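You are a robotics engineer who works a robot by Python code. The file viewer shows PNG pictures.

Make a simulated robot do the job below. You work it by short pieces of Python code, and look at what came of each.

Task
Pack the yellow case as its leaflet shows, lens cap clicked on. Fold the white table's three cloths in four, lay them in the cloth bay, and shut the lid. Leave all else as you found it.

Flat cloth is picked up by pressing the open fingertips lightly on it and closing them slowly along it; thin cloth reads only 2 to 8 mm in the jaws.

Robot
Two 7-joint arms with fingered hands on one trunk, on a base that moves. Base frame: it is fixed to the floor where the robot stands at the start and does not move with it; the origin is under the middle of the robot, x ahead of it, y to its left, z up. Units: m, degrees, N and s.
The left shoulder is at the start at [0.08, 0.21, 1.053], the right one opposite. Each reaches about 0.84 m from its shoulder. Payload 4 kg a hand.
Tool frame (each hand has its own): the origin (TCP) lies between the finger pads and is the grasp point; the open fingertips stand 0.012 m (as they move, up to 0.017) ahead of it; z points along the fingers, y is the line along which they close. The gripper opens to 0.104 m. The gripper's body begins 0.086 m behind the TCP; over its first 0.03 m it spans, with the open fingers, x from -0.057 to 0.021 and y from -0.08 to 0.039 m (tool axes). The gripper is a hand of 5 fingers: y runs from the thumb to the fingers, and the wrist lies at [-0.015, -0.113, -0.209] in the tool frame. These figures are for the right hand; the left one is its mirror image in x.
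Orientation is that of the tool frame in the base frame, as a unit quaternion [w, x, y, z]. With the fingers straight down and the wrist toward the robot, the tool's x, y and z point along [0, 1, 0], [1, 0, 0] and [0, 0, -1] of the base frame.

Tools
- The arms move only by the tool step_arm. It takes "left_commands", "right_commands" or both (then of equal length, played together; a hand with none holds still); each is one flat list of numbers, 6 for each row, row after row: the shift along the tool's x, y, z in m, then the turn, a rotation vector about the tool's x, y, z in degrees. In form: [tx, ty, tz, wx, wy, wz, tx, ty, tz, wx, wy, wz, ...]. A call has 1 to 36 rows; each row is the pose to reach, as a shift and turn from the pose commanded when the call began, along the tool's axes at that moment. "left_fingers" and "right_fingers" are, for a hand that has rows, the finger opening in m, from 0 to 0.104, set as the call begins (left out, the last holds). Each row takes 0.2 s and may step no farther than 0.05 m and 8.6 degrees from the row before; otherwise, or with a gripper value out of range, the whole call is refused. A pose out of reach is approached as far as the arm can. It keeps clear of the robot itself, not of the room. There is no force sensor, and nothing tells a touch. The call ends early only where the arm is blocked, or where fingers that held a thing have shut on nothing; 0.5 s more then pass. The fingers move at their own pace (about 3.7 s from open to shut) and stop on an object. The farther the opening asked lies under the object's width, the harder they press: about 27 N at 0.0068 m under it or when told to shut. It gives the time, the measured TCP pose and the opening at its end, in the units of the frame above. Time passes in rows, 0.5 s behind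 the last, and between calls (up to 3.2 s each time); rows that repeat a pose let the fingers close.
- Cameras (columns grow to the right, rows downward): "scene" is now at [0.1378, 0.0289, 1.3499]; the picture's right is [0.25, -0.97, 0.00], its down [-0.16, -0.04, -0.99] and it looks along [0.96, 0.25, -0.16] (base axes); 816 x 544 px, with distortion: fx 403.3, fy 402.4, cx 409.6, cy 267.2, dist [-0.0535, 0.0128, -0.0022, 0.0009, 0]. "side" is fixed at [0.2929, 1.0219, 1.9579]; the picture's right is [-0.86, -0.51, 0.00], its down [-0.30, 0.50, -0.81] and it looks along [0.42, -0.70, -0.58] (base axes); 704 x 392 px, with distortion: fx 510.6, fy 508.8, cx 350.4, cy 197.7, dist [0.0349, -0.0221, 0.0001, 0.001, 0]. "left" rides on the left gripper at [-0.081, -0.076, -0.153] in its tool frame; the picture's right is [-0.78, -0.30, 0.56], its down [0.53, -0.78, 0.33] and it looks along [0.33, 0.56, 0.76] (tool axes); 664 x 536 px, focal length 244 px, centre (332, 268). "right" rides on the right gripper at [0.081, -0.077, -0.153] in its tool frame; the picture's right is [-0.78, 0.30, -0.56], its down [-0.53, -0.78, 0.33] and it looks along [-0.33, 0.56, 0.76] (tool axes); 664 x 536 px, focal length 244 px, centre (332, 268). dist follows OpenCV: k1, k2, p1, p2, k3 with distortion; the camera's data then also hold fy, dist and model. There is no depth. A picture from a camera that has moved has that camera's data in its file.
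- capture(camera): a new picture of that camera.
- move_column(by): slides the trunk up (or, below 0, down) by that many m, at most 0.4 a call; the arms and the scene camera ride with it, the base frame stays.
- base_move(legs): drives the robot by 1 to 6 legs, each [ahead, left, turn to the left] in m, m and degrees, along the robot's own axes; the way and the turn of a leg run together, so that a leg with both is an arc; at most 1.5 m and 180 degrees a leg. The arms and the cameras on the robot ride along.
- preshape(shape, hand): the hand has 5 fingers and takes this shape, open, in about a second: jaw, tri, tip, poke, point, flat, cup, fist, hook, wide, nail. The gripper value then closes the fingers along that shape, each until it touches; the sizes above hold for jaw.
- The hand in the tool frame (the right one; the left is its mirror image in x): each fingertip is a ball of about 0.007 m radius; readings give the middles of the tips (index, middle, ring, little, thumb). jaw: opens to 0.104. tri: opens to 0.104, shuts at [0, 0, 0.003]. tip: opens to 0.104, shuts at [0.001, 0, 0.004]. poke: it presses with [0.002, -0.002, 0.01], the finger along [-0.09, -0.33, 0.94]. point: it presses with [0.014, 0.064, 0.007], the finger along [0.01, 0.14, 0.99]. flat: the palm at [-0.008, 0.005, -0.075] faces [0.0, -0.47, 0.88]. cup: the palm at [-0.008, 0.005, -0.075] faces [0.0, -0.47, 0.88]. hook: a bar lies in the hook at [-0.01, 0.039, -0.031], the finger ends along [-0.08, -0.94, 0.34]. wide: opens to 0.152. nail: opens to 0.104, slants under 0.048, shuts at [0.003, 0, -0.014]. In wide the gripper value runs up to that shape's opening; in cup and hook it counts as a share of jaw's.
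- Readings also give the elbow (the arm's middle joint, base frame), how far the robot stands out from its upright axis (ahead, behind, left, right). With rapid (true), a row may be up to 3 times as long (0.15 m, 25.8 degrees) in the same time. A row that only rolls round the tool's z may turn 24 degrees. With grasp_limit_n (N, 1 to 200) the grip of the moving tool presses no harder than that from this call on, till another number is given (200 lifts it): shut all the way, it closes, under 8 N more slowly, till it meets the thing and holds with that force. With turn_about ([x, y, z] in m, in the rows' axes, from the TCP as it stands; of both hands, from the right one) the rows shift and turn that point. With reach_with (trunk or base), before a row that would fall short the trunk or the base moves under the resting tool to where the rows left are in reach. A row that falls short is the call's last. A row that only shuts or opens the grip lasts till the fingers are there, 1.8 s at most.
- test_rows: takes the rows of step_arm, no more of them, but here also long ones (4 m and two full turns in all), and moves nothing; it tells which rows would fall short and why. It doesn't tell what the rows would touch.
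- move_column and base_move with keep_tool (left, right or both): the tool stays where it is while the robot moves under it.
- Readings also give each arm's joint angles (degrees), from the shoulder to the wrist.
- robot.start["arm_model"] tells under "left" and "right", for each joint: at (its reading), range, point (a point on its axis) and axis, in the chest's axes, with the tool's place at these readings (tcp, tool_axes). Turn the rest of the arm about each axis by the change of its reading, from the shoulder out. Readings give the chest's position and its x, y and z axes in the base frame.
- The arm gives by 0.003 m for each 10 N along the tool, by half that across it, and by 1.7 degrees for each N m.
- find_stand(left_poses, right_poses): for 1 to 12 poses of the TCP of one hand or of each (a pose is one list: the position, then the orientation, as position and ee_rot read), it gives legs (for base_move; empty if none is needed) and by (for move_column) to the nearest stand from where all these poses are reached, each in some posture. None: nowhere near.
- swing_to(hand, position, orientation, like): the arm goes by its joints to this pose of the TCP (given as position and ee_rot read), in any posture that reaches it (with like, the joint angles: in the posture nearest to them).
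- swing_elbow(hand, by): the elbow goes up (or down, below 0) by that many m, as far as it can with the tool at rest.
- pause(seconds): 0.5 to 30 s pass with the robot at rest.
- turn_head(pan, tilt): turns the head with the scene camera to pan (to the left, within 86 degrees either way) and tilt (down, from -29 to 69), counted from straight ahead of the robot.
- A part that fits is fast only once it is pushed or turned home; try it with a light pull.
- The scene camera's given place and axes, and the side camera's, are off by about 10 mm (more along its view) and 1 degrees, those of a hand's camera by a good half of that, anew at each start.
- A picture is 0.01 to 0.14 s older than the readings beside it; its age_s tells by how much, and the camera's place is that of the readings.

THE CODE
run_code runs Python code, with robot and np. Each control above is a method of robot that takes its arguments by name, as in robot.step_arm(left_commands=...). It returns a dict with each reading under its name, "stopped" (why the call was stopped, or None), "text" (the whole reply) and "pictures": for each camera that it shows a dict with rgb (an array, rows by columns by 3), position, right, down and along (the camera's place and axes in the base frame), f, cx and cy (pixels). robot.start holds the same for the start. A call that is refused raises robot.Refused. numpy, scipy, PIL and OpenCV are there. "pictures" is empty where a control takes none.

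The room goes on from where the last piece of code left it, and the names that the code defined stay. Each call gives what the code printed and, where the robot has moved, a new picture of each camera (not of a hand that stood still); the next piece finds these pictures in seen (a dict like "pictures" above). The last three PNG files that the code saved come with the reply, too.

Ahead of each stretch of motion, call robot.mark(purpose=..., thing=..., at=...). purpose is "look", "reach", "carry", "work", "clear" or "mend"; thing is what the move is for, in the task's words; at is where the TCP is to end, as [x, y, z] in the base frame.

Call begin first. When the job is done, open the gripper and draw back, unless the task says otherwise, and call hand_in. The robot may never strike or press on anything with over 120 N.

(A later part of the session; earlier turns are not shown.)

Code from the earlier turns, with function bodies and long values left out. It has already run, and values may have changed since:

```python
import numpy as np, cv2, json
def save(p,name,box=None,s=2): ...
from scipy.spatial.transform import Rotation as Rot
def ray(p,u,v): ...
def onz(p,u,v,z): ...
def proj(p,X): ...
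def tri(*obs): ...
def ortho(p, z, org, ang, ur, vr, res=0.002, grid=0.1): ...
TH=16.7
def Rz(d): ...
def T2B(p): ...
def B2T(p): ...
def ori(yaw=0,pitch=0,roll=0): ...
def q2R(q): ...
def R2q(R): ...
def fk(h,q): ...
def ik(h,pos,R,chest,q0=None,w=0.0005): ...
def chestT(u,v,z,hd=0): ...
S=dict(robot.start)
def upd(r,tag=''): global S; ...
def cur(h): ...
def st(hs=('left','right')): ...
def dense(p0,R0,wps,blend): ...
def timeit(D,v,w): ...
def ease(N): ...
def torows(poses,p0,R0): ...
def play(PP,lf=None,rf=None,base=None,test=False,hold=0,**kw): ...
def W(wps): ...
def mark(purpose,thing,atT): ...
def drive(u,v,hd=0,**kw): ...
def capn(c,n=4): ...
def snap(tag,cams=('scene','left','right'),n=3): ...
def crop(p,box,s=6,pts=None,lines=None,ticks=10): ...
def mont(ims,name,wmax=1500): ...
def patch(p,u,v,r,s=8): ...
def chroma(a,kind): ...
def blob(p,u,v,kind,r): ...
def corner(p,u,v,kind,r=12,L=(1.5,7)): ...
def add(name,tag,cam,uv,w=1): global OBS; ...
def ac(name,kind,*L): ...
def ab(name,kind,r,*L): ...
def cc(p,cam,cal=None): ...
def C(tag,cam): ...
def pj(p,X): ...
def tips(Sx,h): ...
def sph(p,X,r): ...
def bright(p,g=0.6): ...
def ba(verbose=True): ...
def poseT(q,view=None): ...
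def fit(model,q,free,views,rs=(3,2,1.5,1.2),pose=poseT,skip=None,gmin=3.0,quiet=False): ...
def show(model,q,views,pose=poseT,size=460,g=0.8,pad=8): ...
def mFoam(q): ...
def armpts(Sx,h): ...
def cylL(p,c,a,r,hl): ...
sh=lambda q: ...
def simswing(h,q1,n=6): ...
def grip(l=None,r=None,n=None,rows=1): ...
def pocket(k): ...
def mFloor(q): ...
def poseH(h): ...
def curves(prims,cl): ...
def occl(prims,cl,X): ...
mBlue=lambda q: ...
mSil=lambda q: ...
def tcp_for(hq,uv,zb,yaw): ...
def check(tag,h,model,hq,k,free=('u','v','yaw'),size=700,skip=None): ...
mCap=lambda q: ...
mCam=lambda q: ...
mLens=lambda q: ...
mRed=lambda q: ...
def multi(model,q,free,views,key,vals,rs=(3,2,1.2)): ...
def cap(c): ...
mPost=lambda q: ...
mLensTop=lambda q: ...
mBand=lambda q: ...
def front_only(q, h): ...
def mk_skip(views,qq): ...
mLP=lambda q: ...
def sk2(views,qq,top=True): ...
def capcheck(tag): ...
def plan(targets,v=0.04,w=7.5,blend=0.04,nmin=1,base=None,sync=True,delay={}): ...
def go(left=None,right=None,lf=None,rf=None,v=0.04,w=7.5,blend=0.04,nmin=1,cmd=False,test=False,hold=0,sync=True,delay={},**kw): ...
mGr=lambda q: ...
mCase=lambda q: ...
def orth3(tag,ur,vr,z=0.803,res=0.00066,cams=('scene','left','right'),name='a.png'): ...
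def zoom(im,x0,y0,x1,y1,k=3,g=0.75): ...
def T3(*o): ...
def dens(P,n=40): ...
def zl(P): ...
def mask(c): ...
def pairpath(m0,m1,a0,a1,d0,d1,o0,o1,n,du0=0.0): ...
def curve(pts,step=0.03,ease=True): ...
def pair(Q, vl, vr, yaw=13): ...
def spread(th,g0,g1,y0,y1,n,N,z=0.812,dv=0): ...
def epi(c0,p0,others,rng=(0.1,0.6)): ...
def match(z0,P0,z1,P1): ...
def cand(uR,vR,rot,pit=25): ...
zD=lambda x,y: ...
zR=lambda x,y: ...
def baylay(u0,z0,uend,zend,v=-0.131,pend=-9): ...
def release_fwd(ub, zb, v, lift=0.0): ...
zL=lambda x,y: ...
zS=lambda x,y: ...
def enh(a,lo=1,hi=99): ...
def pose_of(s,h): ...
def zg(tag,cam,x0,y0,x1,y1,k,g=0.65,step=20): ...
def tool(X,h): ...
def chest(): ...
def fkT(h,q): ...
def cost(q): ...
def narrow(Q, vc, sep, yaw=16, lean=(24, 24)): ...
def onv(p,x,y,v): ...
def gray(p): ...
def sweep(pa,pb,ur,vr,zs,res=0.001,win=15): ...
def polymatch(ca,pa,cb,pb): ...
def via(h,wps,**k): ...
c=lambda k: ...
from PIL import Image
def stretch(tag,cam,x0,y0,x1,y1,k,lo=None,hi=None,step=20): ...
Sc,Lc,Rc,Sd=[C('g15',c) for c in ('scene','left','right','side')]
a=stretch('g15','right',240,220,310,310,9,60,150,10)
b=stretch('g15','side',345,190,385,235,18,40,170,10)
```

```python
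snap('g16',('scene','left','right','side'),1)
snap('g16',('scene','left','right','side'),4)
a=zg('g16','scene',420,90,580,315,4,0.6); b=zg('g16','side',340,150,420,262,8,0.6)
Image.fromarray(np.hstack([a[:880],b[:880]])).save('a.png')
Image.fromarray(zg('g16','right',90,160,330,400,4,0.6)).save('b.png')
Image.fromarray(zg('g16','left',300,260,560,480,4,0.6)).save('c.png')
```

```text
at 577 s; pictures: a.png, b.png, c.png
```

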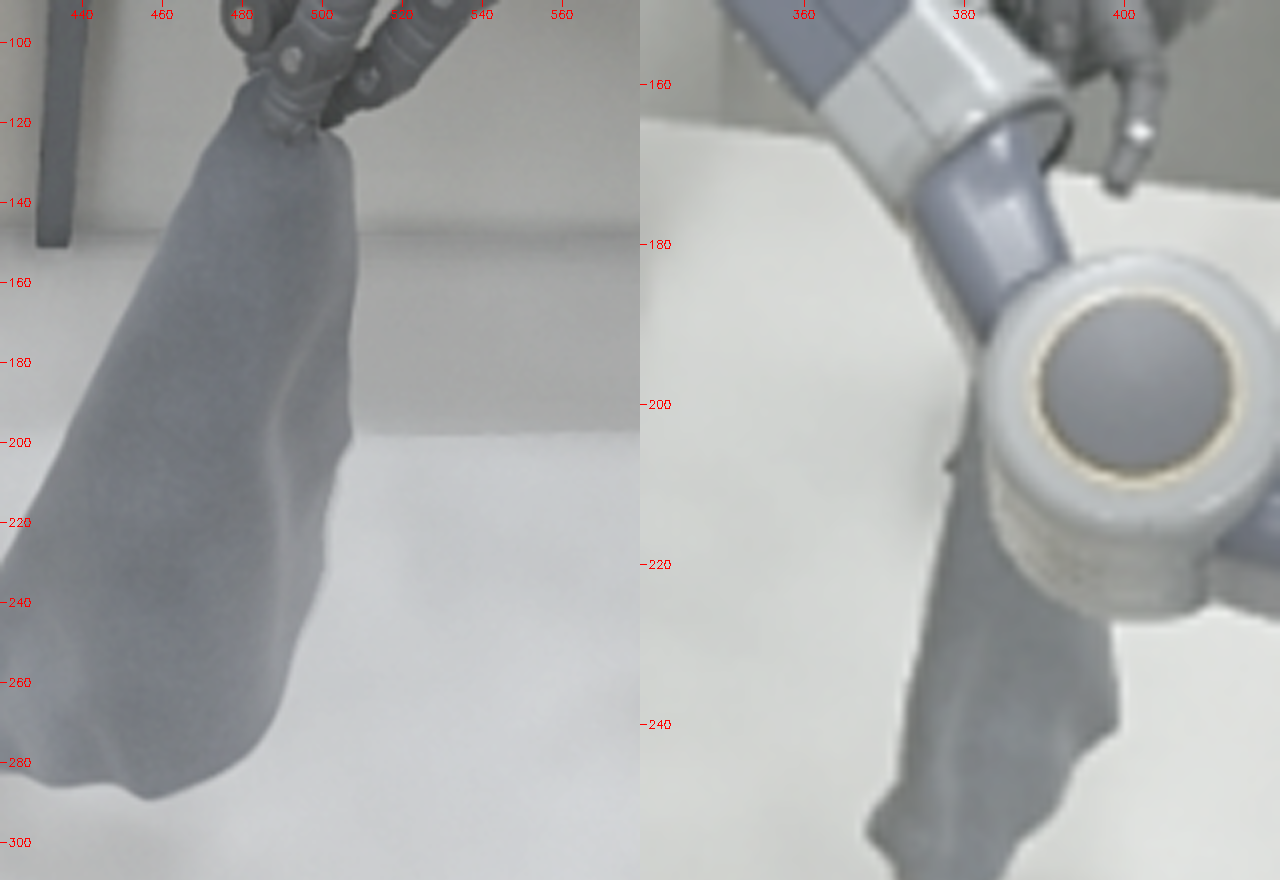

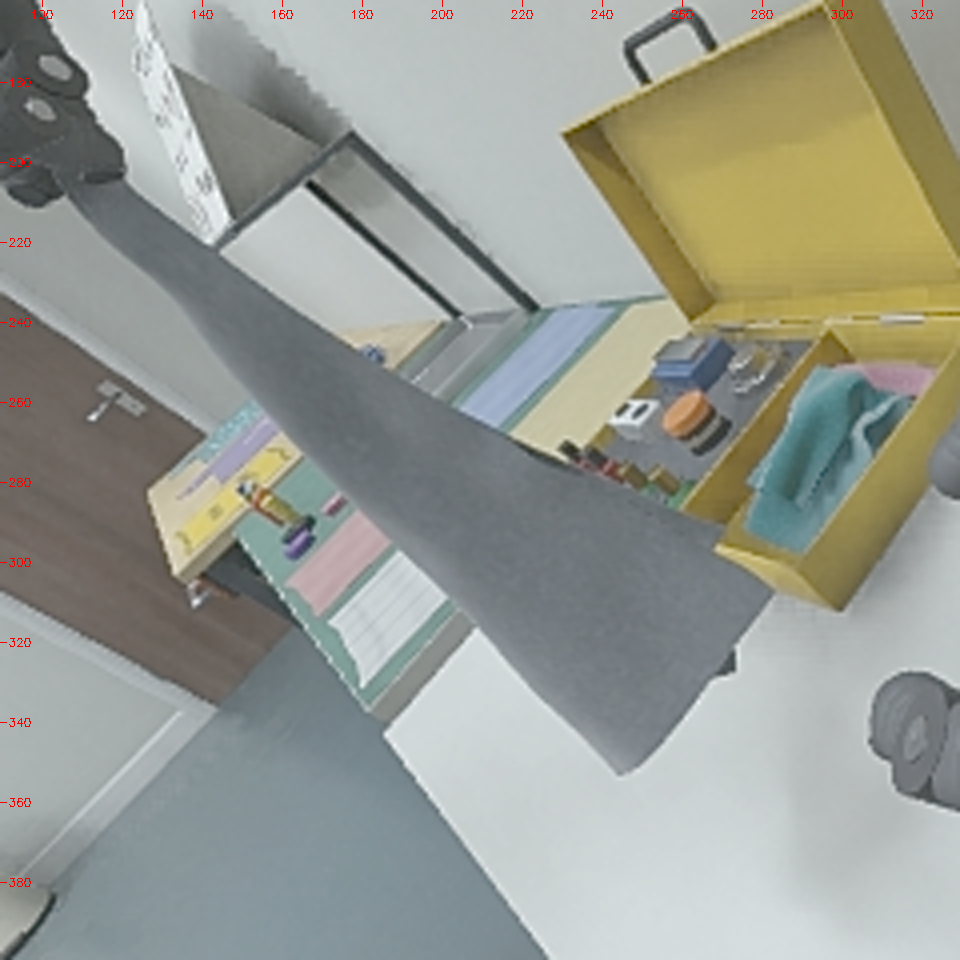

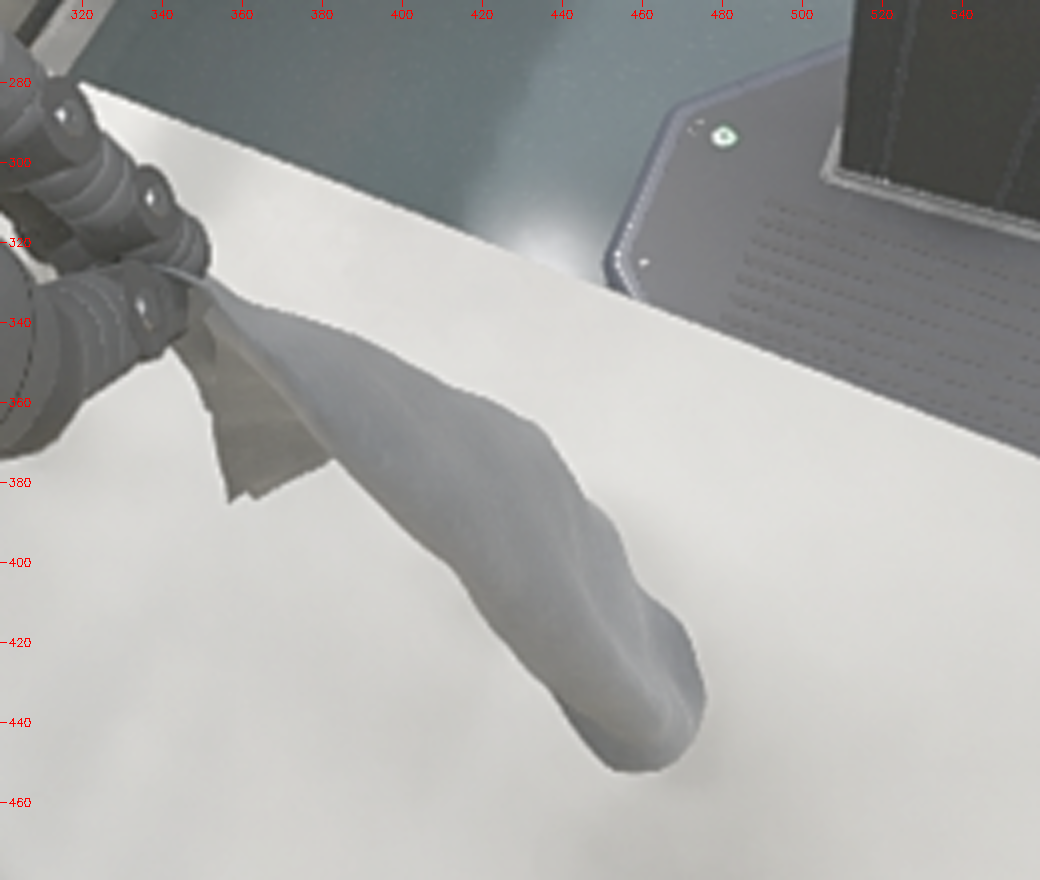

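```python
Sc,Lc,Rc,Sd=[C('g16',c) for c in ('scene','left','right','side')]
print('O',T3((Lc,363,383.5),(Rc,283,308)),T3((Sc,507.5,199),(Rc,283,308)),T3((Sc,507.5,199),(Lc,363,383.5)),T3((Sd,377.5,208),(Rc,283,308)))
print('E',T3((Lc,357,384.5),(Rc,283,308)),T3((Lc,357,384.5),(Sd,377.5,208)),T3((Lc,357,384.5),(Rc,268,289)),T3((Lc,357,384.5),(Rc,232,275)))
polymatch(Rc,[(275,318),(265,331),(255,344),(245,353)],Sc,[(507,199),(503,210),(500,232),(493,250),(488,268),(478,280),(457,289)])
print('G',T3((Sc,410,277),(Lc,460,452)),T3((Sc,410,277),(Sd,374,265)))
Image.fromarray(stretch('g16','left',335,320,405,400,10,50,170,10)).save('a.png')
Image.fromarray(stretch('g16','right',200,250,300,360,8,50,150,10)).save('b.png')
```

```text
O (array([ 0.7924, -0.4016,  0.9554]), [0.0005, 0.0005]) (array([ 0.8072, -0.4082,  0.9778]), [0.0239, 0.0239]) (array([ 0.7925, -0.3826,  1.0217]), [0.0097, 0.0097]) (array([ 0.7954, -0.4172,  0.9665]), [0.0069, 0.0069])
E (array([ 0.7949, -0.4071,  0.9588]), [0.0041, 0.0041]) (array([ 0.7982, -0.3957,  0.9848]), [0.0002, 0.0002]) (array([ 0.7985, -0.3941,  0.9885]), [0.0007, 0.0007]) (array([ 0.791 , -0.3725,  1.0322]), [0.0051, 0.0051])
(275, 318) [(array([ 0.776, -0.387,  0.948]), array([495., 244.]))]
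(265, 331) [(array([ 0.755, -0.379,  0.944]), array([491., 258.])), (array([ 0.754, -0.379,  0.943]), array([491., 259.]))]
(255, 344) [(array([ 0.733, -0.368,  0.937]), array([484., 273.]))]
(245, 353) [(array([ 0.717, -0.348,  0.931]), array([470., 284.])), (array([ 0.716, -0.344,  0.929]), array([467., 285.])), (array([ 0.716, -0.341,  0.927]), array([465., 286.]))]
G (array([ 0.7984, -0.2674,  0.8234]), [0.0042, 0.0042]) (array([ 0.7774, -0.2637,  0.8593]), [0.0023, 0.0023])
at 577 s; pictures: a.png, b.png
```

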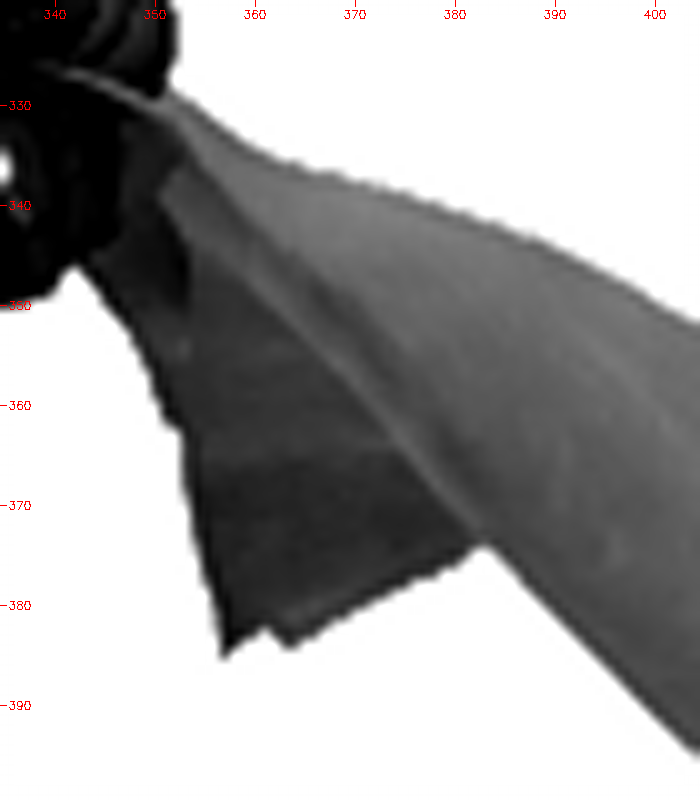

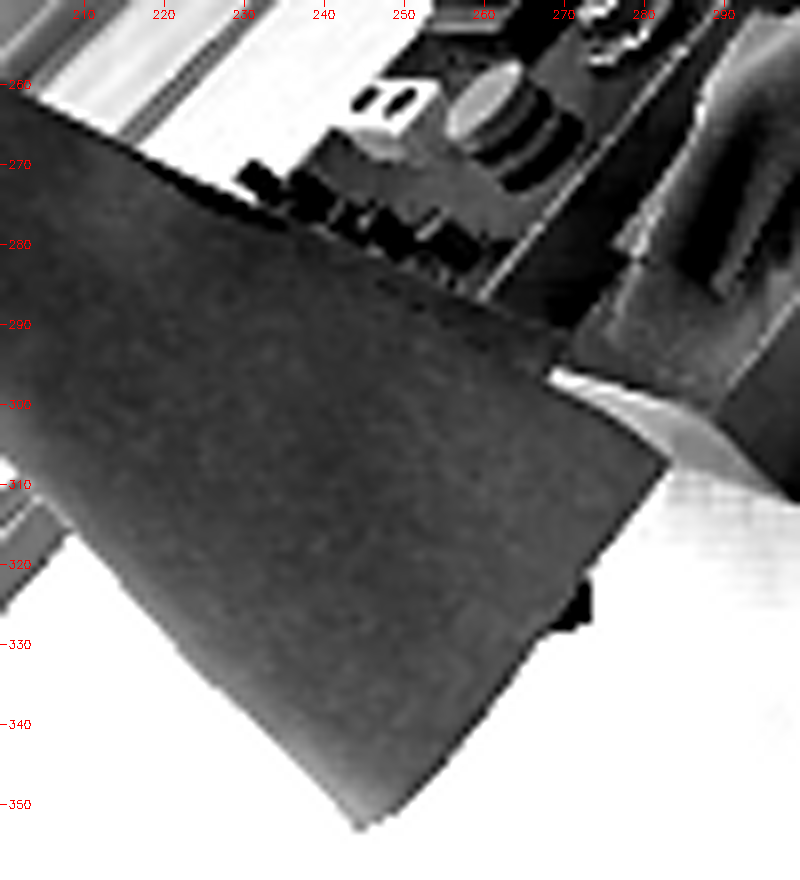

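```python
Rg=ori(55,0,68); zt=(Rz(-TH)@Rg)[:,2]
P=np.array([0.776,-0.391,0.967]); pre=P-0.05*zt
print(pre,zt)
via('right',[((0.815,-0.47,1.005),ori(42,0,70)),(tuple(pre),Rg),(tuple(P),Rg)])
# look ahead: the two-hand hold that follows
for yl,rl in [(-140,45),(-150,45),(-135,50)]:
    via('left',[((0.78,-0.31,1.13),ori(yl+5,10,20)),((0.76,-0.30,1.07),ori(yl,5,rl))])
```

```text
[ 0.814  -0.4176  0.9857] [-0.7595  0.5318 -0.3746]
right every row is in reach
left every row is in reach
left every row is in reach
left every row is in reach
at 577 s; pictures: scene, side
```

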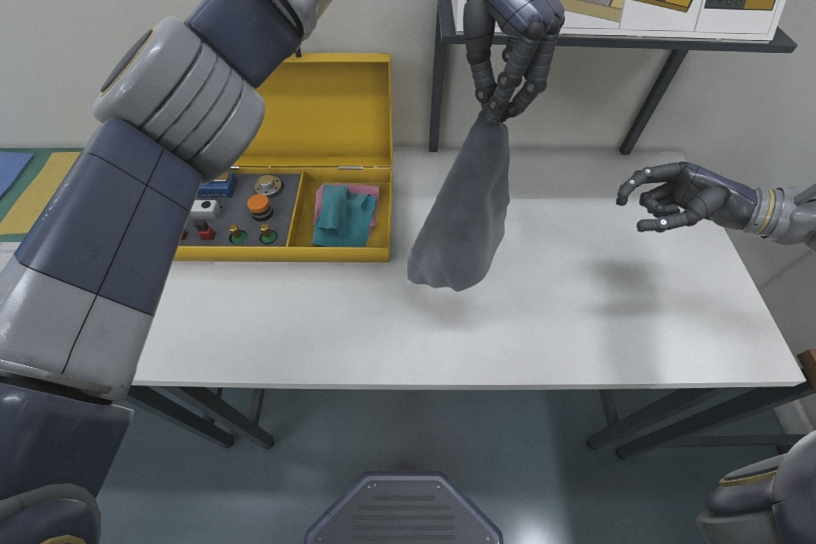

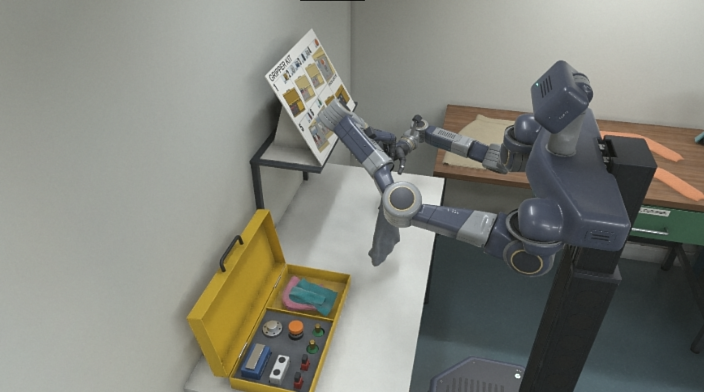

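```python
pre=P-0.055*zt
mark('reach','grey cloth second corner',pre)
go(right=[((0.828,-0.48,1.002),ori(42,0,70)),(tuple(pre),Rg)],v=0.03,w=6)
snap('g17',('scene','left','right','side'),1)
snap('g17',('scene','left','right','side'),4)
st()
Image.fromarray(zg('g17','right',200,200,420,420,4.5,0.6)).save('a.png')
Image.fromarray(zg('g17','left',290,300,430,440,6,0.6,10)).save('b.png')
Image.fromarray(zg('g17','scene',440,150,620,300,5,0.6,10)).save('c.png')
```

```text
t 579.0 base T [ 0.3105 -0.2536] 0.1 chest z 1.2026 head [-0.1, 56.0]
left [ 0.7651 -0.3443  1.1797] y [-0.633 -0.756  0.168] z [-0.236 -0.018 -0.972] gap 0.0 tri q [-11.7, 99.0, -57.4, 28.0, 116.8, -115.0, -68.2] elb [ 0.684 -0.085  1.239]
right [ 0.8186 -0.4202  0.9875] y [ 0.574  0.819 -0.004] z [-0.761  0.532 -0.371] gap 0.0354 tri q [33.1, 68.7, -69.7, 31.6, 131.2, -105.2, -27.4] elb [ 0.614 -0.628  1.087]
at 579 s; pictures: scene, right, side, a.png, b.png, c.png
```

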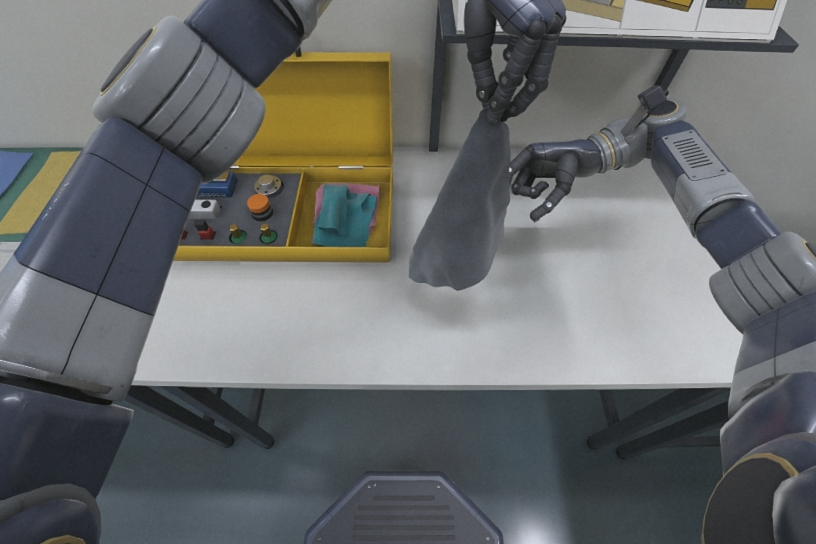

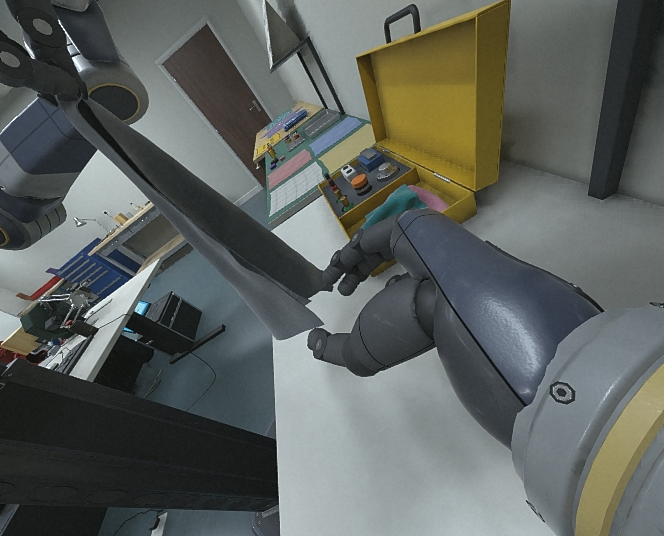

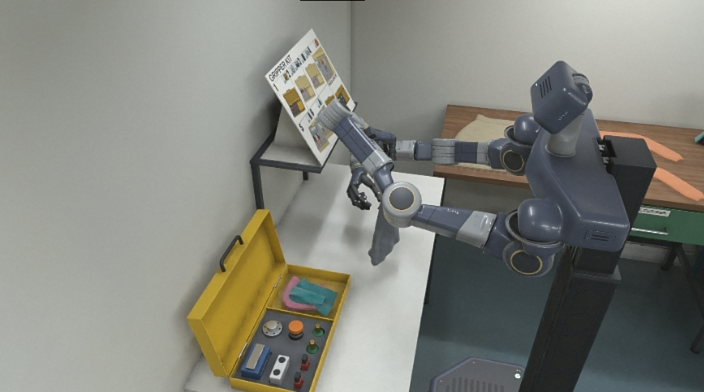

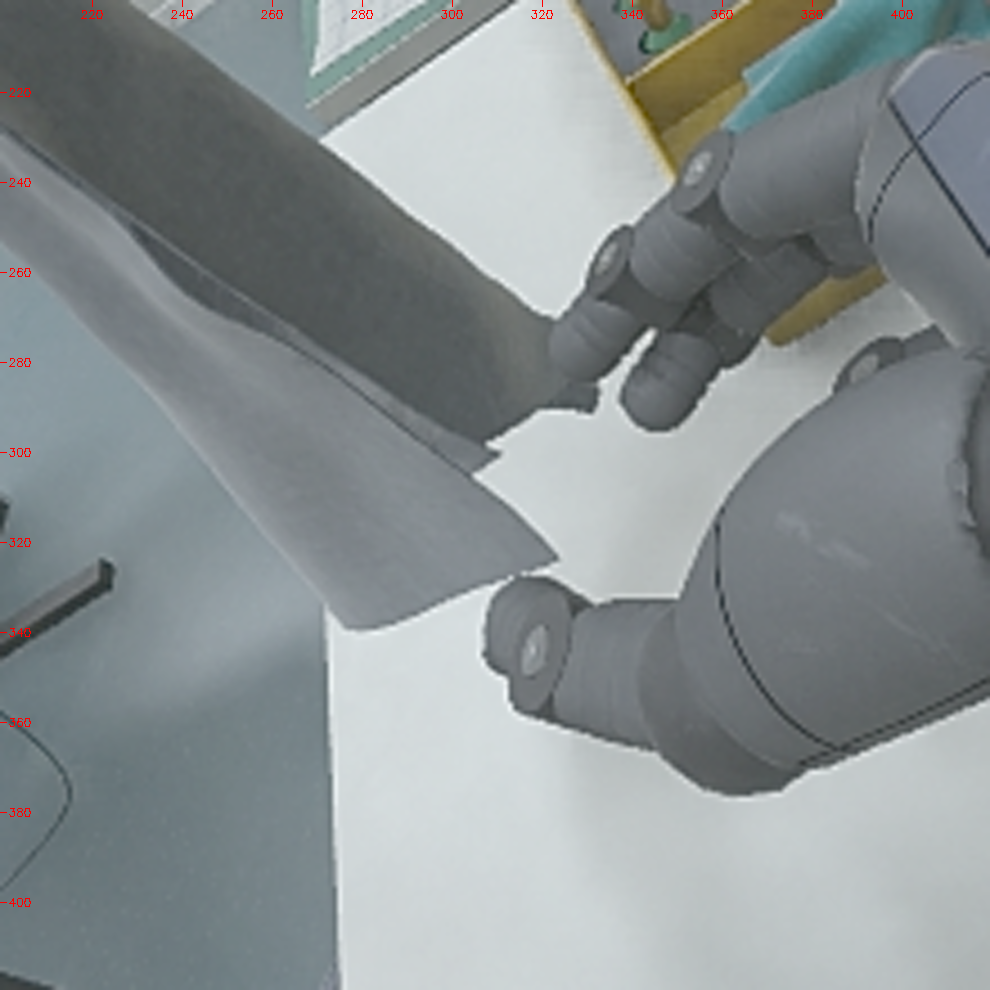

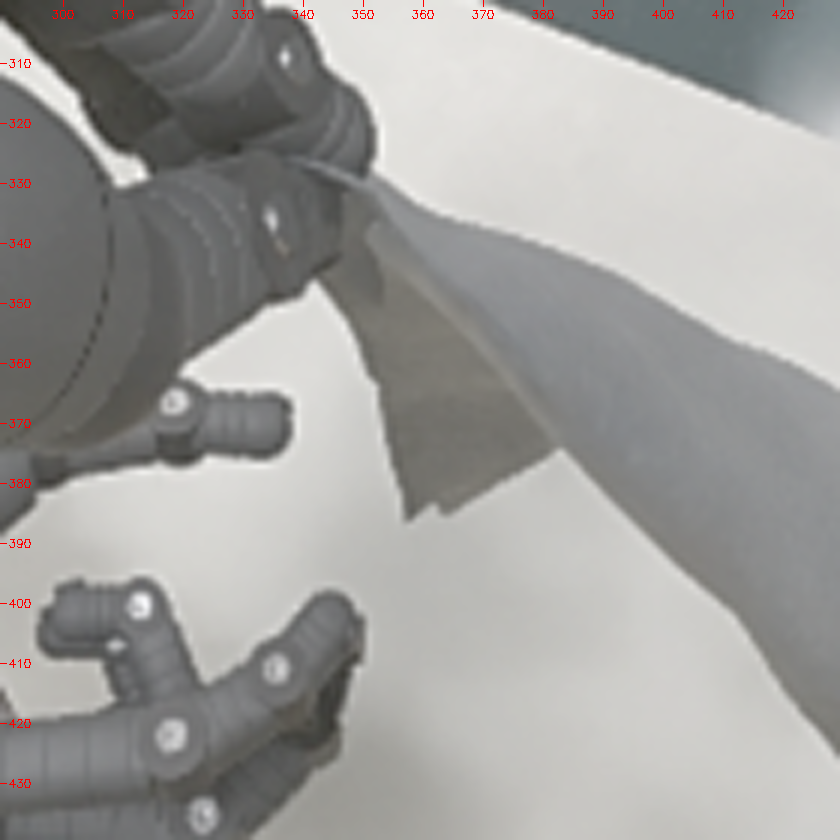

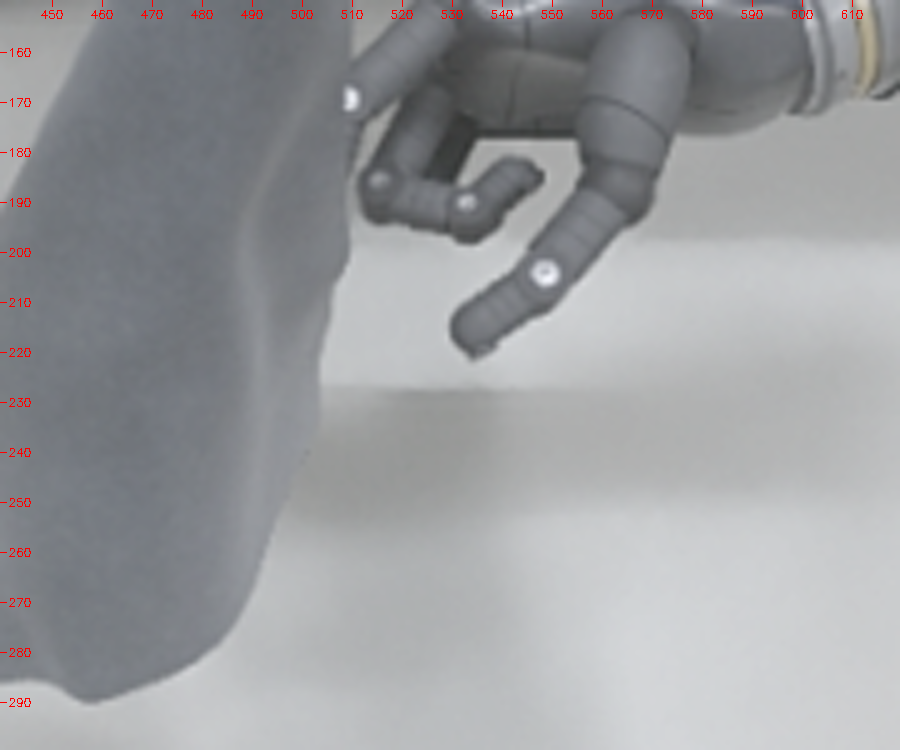

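```python
Sc,Lc,Rc,Sd=[C('g17',c) for c in ('scene','left','right','side')]
R16=C('g16','right')
for nm,obs in (('O',[(Lc,363.3,385),(Rc,323.5,323.5)]),('O2',[(R16,283,308),(Rc,323.5,323.5)]),('E',[(Lc,357,386),(Rc,311,300)]),('E2',[(R16,268,289),(Rc,311,300)])):
    X,e=tri(*obs); print(nm,B2T(X),e,tool(X,'right'))
def pm(ca,pa,cb,pb,h):
    pb=np.array(pb,float); d=np.r_[0,np.cumsum(np.linalg.norm(np.diff(pb,axis=0),axis=1))]; t=np.linspace(0,d[-1],150)
    q=np.stack([np.interp(t,d,pb[:,0]),np.interp(t,d,pb[:,1])],1)
    for x,y in pa:
        res=[tri((ca,x,y),(cb,*b)) for b in q]; e=np.array([max(r[1]) for r in res]); i=e.argmin()
        print((x,y),e[i],q[i].round(1),B2T(res[i][0]).round(4),tool(res[i][0],h))
print('O rim'); pm(Rc,[(315,327),(305,330),(295,334.5),(285,339)],Lc,[(363.3,385),(383,374),(400,364)],'right')
print('O side'); pm(Rc,[(316,315),(305,305),(290,293),(270,278)],R16,[(283,308),(276,302),(268,298),(240,281),(210,266)],'right')
print('E rim dir'); 
print(pj(Rc,cur('right')[0]))
```

```text
O [ 0.7942 -0.4005  0.9551] [0.0005, 0.0005] [-0.0185  0.0022  0.041 ]
O2 [ 0.7927 -0.3986  0.9533] [0.0003, 0.0003] [-0.0193  0.0029  0.0439]
E [ 0.7998 -0.3955  0.9831] [0.0001, 0.0001] [0.0069 0.0094 0.0291]
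E2 [ 0.7998 -0.3978  0.9879] [0.0025, 0.0025] [0.0108 0.0075 0.026 ]
O rim
(315, 327) 0.0 [371.7 380.3] [ 0.7821 -0.3942  0.9499] [-0.0183  0.0005  0.0555]
(305, 330) 0.0 [380.6 375.3] [ 0.7687 -0.3869  0.9459] [-0.0164 -0.0013  0.071 ]
(295, 334.5) 0.0 [390.9 369.3] [ 0.7528 -0.3792  0.9397] [-0.0157 -0.0041  0.0896]
(285, 339) 0.0009 [400. 364.] [ 0.7375 -0.3725  0.9348] [-0.0142 -0.0074  0.1066]
O side
(316, 315) 0.0001 [277.  302.8] [ 0.7928 -0.3962  0.9651] [-0.0079  0.0048  0.0407]
(305, 305) 0.0001 [268. 298.] [ 0.7906 -0.3916  0.9785] [0.0062 0.0073 0.0398]
(290, 293) 0.0001 [256.9 291.2] [ 0.7881 -0.3889  0.9967] [0.0245 0.0081 0.0365]
(270, 278) 0.0 [242.8 282.7] [ 0.785  -0.3867  1.0189] [0.0465 0.008  0.0318]
E rim dir
[[333.2481 306.098 ]]
at 579 s; pictures: none, as the robot has not moved
```

```python
p,R=cur('right')
tgt=B2T(p+R@np.array([-0.005,0.002,0.058]))
mark('reach','grey cloth second corner',tgt)
go(right=[(tuple(tgt),R)],v=0.022)
snap('g18',('left','right'),2)
go(right=[(tuple(tgt),R)],cmd=True,rf=0.0,hold=5,grasp_limit_n=15)
snap('g19',('scene','left','right','side'),3)
st(); print(S['right_fingertips'])
Image.fromarray(np.hstack([zg('g18','right',270,250,400,380,5,0.6,10),zg('g19','right',270,250,400,380,5,0.6,10)])).save('a.png')
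Image.fromarray(np.hstack([zg('g18','left',320,320,420,420,6,0.6,10),zg('g19','left',320,320,420,420,6,0.6,10)])).save('b.png')
```

```text
t 583.7 base T [ 0.3105 -0.2536] 0.1 chest z 1.2028 head [-0.1, 56.0]
left [ 0.765  -0.3443  1.1795] y [-0.633 -0.756  0.168] z [-0.236 -0.018 -0.972] gap 0.0 tri q [-11.7, 99.0, -57.5, 28.0, 116.8, -114.9, -68.2] elb [ 0.684 -0.085  1.239]
right [ 0.7766 -0.3891  0.9614] y [ 0.575  0.818 -0.006] z [-0.76   0.531 -0.374] gap 0.0 tri q [41.1, 61.2, -73.2, 49.7, 129.0, -96.6, -22.9] elb [ 0.576 -0.647  1.053]
[[0.0101, 0.0029, 0.0038], [-0.0087, 0.0002, 0.0039], [-0.0252, -0.006, -0.0646], [-0.0374, -0.0058, -0.07], [0.0012, -0.0061, 0.0048]]
at 584 s; pictures: scene, right, side, a.png, b.png
```

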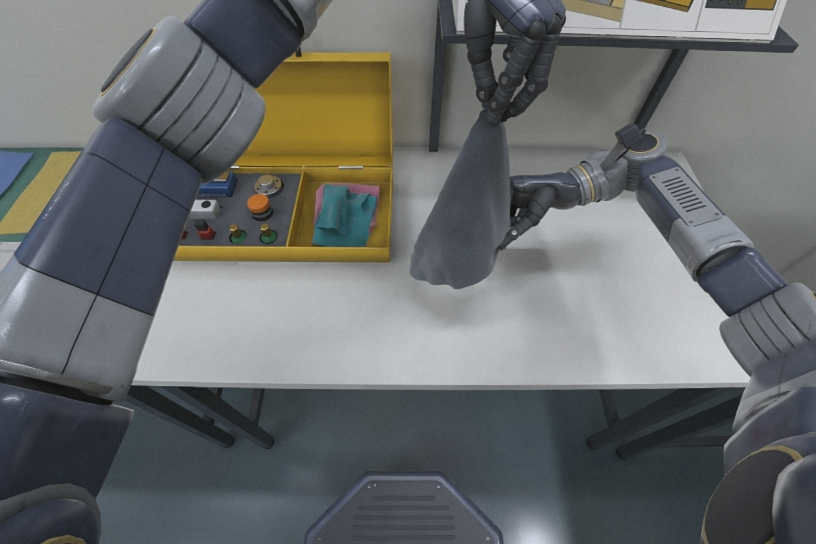

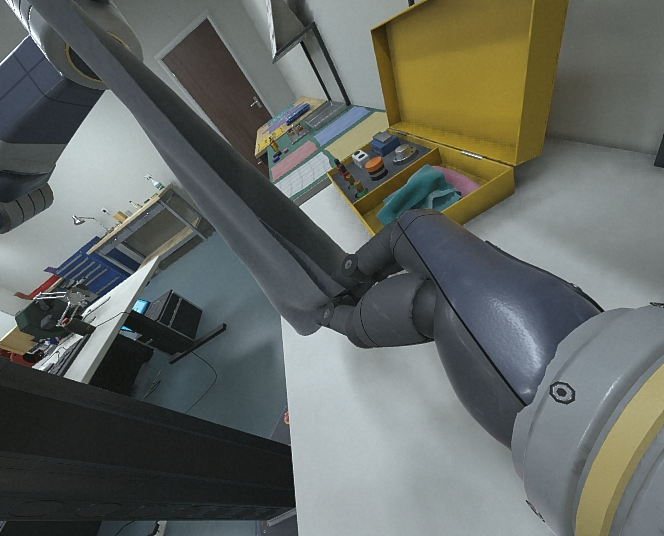

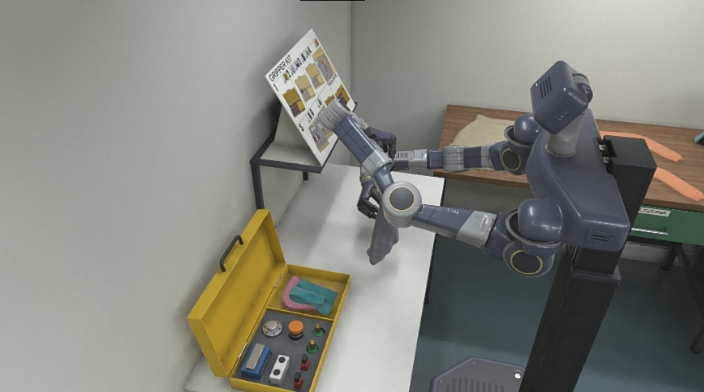

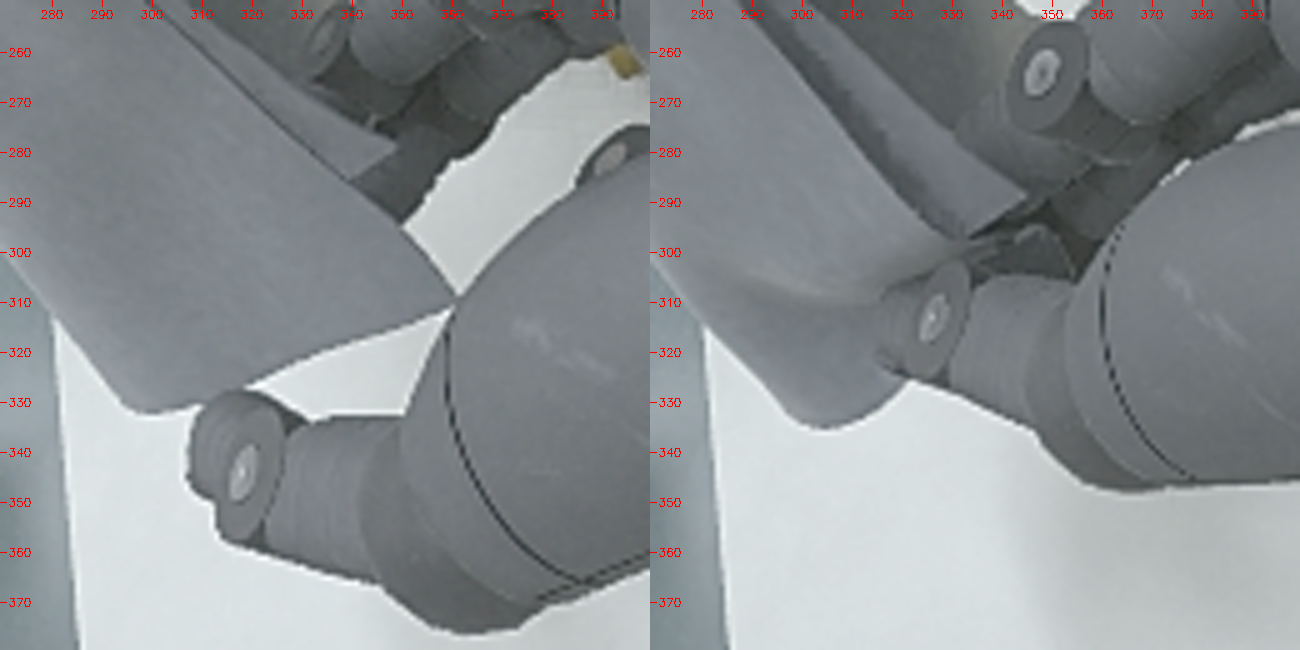

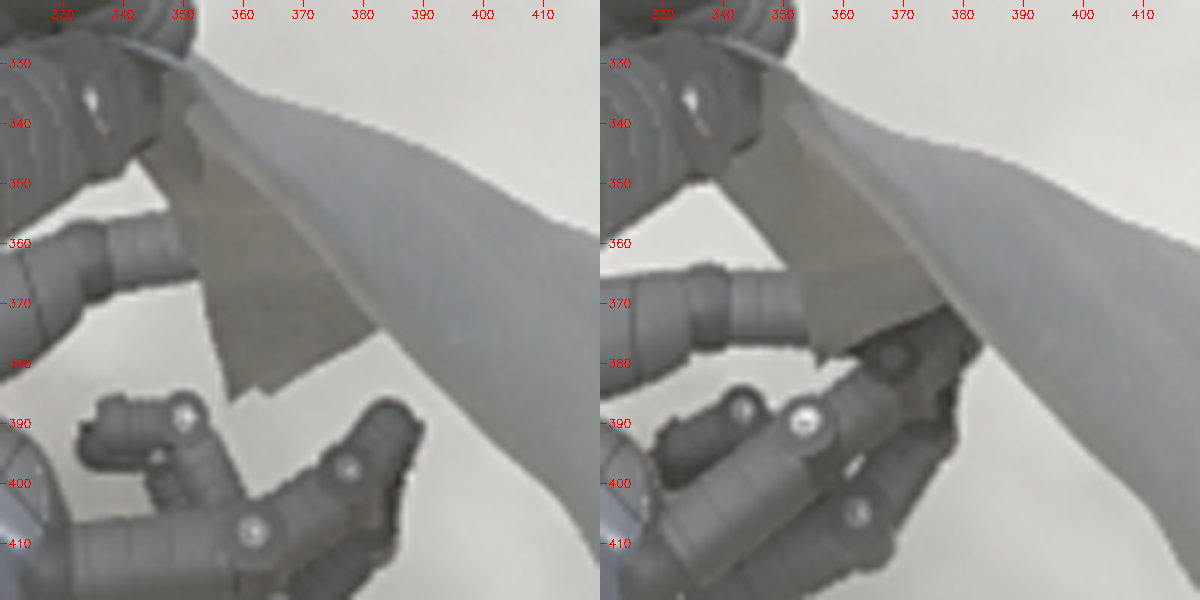

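```python
def Ry_T(a):
    """world pitch about the table's v axis (a>0: down turns to ahead), as a base-frame matrix"""
    return Rz(TH)@Rot.from_euler('y',-a,degrees=True).as_matrix()@Rz(-TH)
print((Rz(-TH)@Ry_T(20)@ori(0,0,0))[:,2],(Rz(-TH)@ori(0,20,0))[:,2])
RL=ori(-142,0,42)
LW=[((0.755,-0.32,1.16),ori(-135,7,10)),((0.735,-0.30,1.125),ori(-140,3,30)),((0.72,-0.30,1.095),RL)]
RW=[((0.77,-0.435,0.995),ori(42,4,50)),((0.745,-0.485,1.045),ori(24,9,25)),((0.72,-0.508,1.095),ori(11,12,5))]
via('left',LW); via('right',RW)
PP=plan({'left':W(LW),'right':W(RW)},0.03,5.5)
print(len(PP['left']),[round(float(np.linalg.norm(a[0]-b[0])),3) for a,b in zip(PP['left'],PP['right'])])
r=play(PP,test=True)
# the fold that follows, for the left hand
FL=[((0.79,-0.30,1.01),Ry_T(5)@RL),((0.87,-0.30,0.96),Ry_T(5)@RL),((0.945,-0.30,0.90),RL),((0.90,-0.30,0.905),RL),((0.85,-0.30,0.886),Ry_T(8)@RL),((0.81,-0.30,0.854),Ry_T(15)@RL),((0.73,-0.30,0.826),Ry_T(20)@RL)]
r=robot.test_rows(left_commands=torows([(T2B(p),R) for p,R in LW+FL],*cur('left'))); print(r['text'])
```

```text
[ 0.342   0.     -0.9397] [ 0.342   0.     -0.9397]
left every row is in reach
right every row is in reach
17 [0.219, 0.213, 0.208, 0.204, 0.201, 0.198, 0.196, 0.195, 0.195, 0.196, 0.198, 0.199, 0.201, 0.202, 0.204, 0.206, 0.208]
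17 rows; every row is in reach
left fingertips at the last pose, as now bent (base frame): [[0.773, -0.078, 1.089], [0.783, -0.087, 1.099], [0.757, -0.063, 1.162], [0.763, -0.065, 1.173], [0.781, -0.078, 1.095]]
right fingertips at the last pose, as now bent (base frame): [[0.834, -0.269, 1.093], [0.84, -0.287, 1.09], [0.834, -0.315, 1.155], [0.838, -0.327, 1.159], [0.83, -0.281, 1.09]]
every row is in reach
left fingertips at the last pose, as now bent (base frame): [[0.784, -0.075, 0.82], [0.79, -0.085, 0.832], [0.744, -0.067, 0.884], [0.746, -0.071, 0.896], [0.79, -0.076, 0.828]]
at 584 s; pictures: scene, side
```

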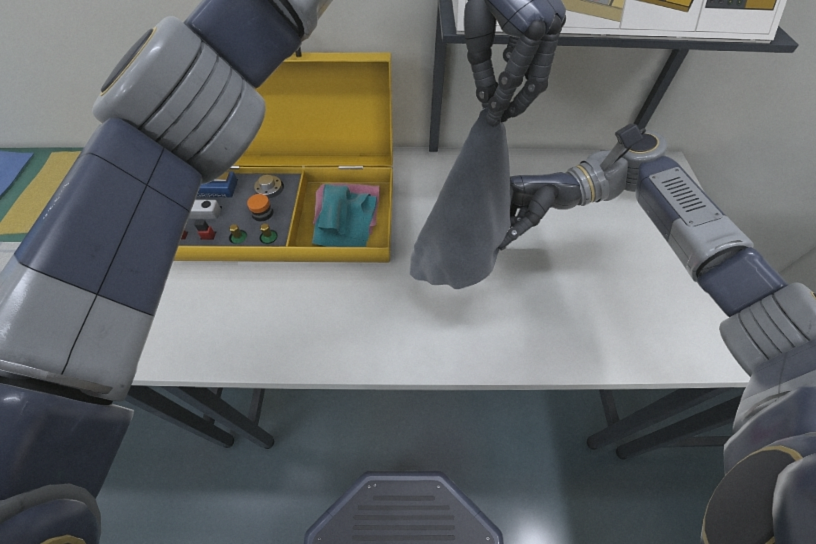

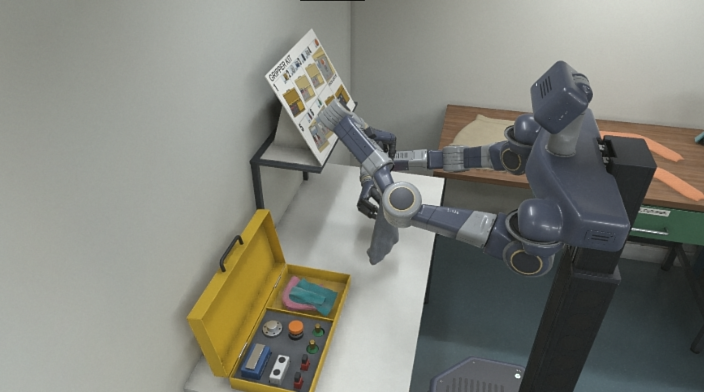

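```python
mark('work','grey cloth: spread it by two corners',(0.72,-0.508,1.095))
r=play(PP)
st()
```

```text
t 588.5 base T [ 0.3105 -0.2536] 0.1 chest z 1.2023 head [-0.1, 56.0]
left [ 0.7197 -0.3004  1.0954] y [-0.788 -0.616  0.002] z [ 0.408 -0.525 -0.747] gap 0.0 tri q [24.8, 67.7, -54.5, 100.2, 100.7, -81.7, -87.0] elb [0.63  0.088 1.078]
right [ 0.7201 -0.5076  1.0949] y [0.959 0.189 0.209] z [ 0.188  0.124 -0.974] gap 0.0 tri q [91.1, 83.8, -65.5, 129.2, 82.1, -66.9, 29.4] elb [ 0.369 -0.76   1.162]
at 589 s; pictures: scene, right, left, side
```

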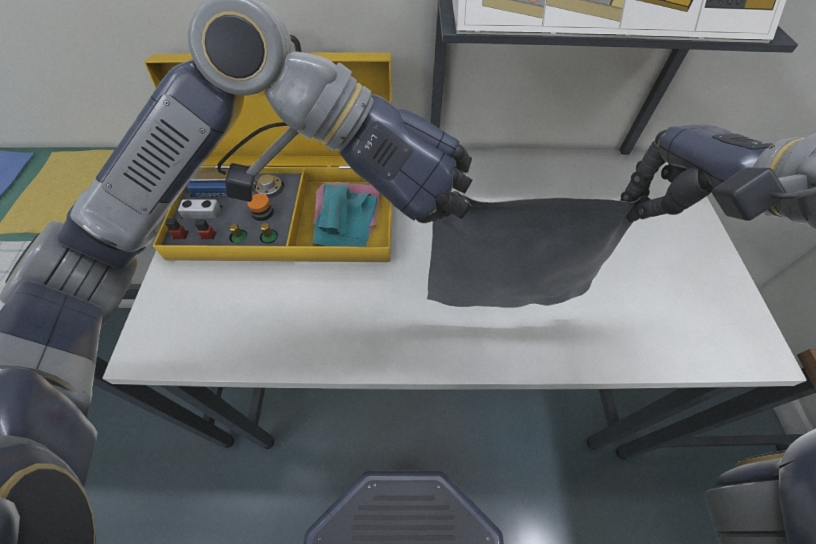

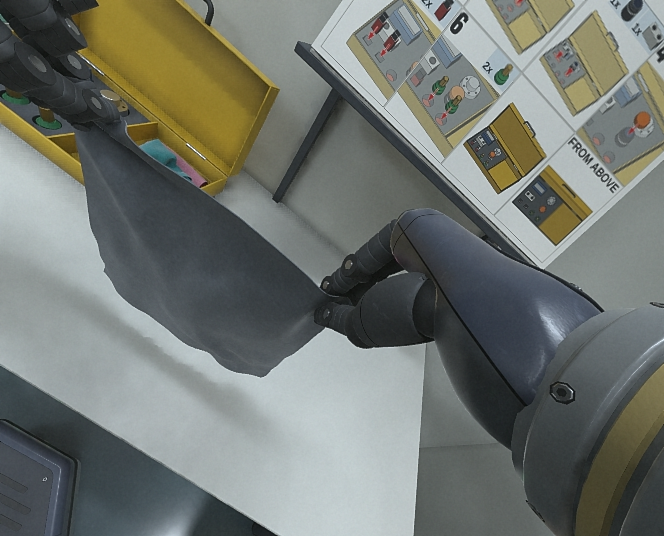

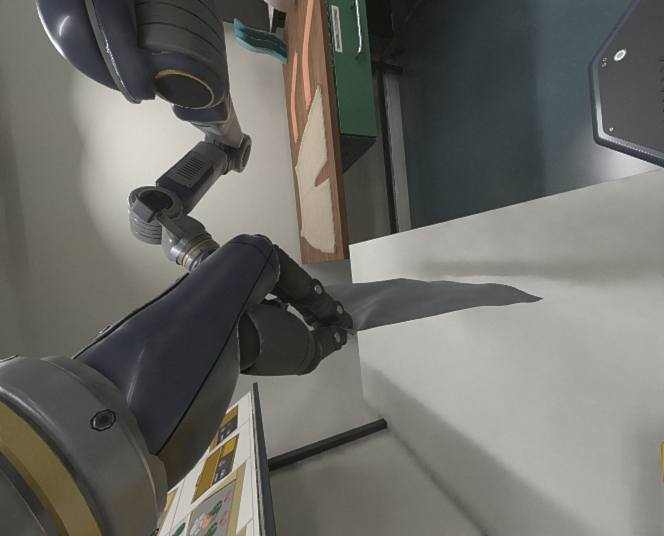

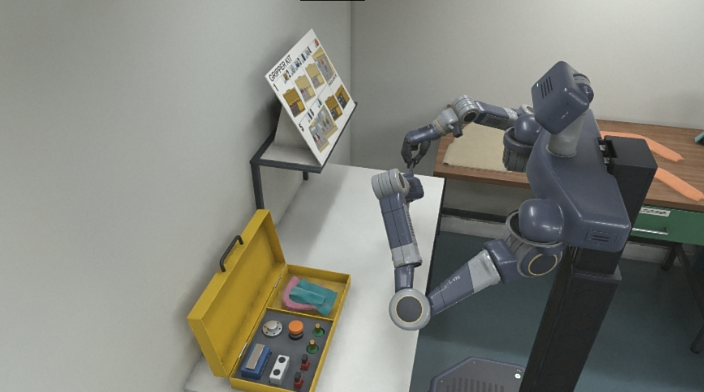

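```python
snap('g20',('scene','left','right','side'),1)
snap('g20',('scene','left','right','side'),3)
Image.fromarray(zg('g20','scene',380,120,720,400,3,0.6)).save('a.png')
Image.fromarray(zg('g20','left',280,150,664,480,2.6,0.6)).save('b.png')
Image.fromarray(zg('g20','right',60,180,420,500,2.6,0.6)).save('c.png')
```

```text
at 590 s; pictures: a.png, b.png, c.png
```

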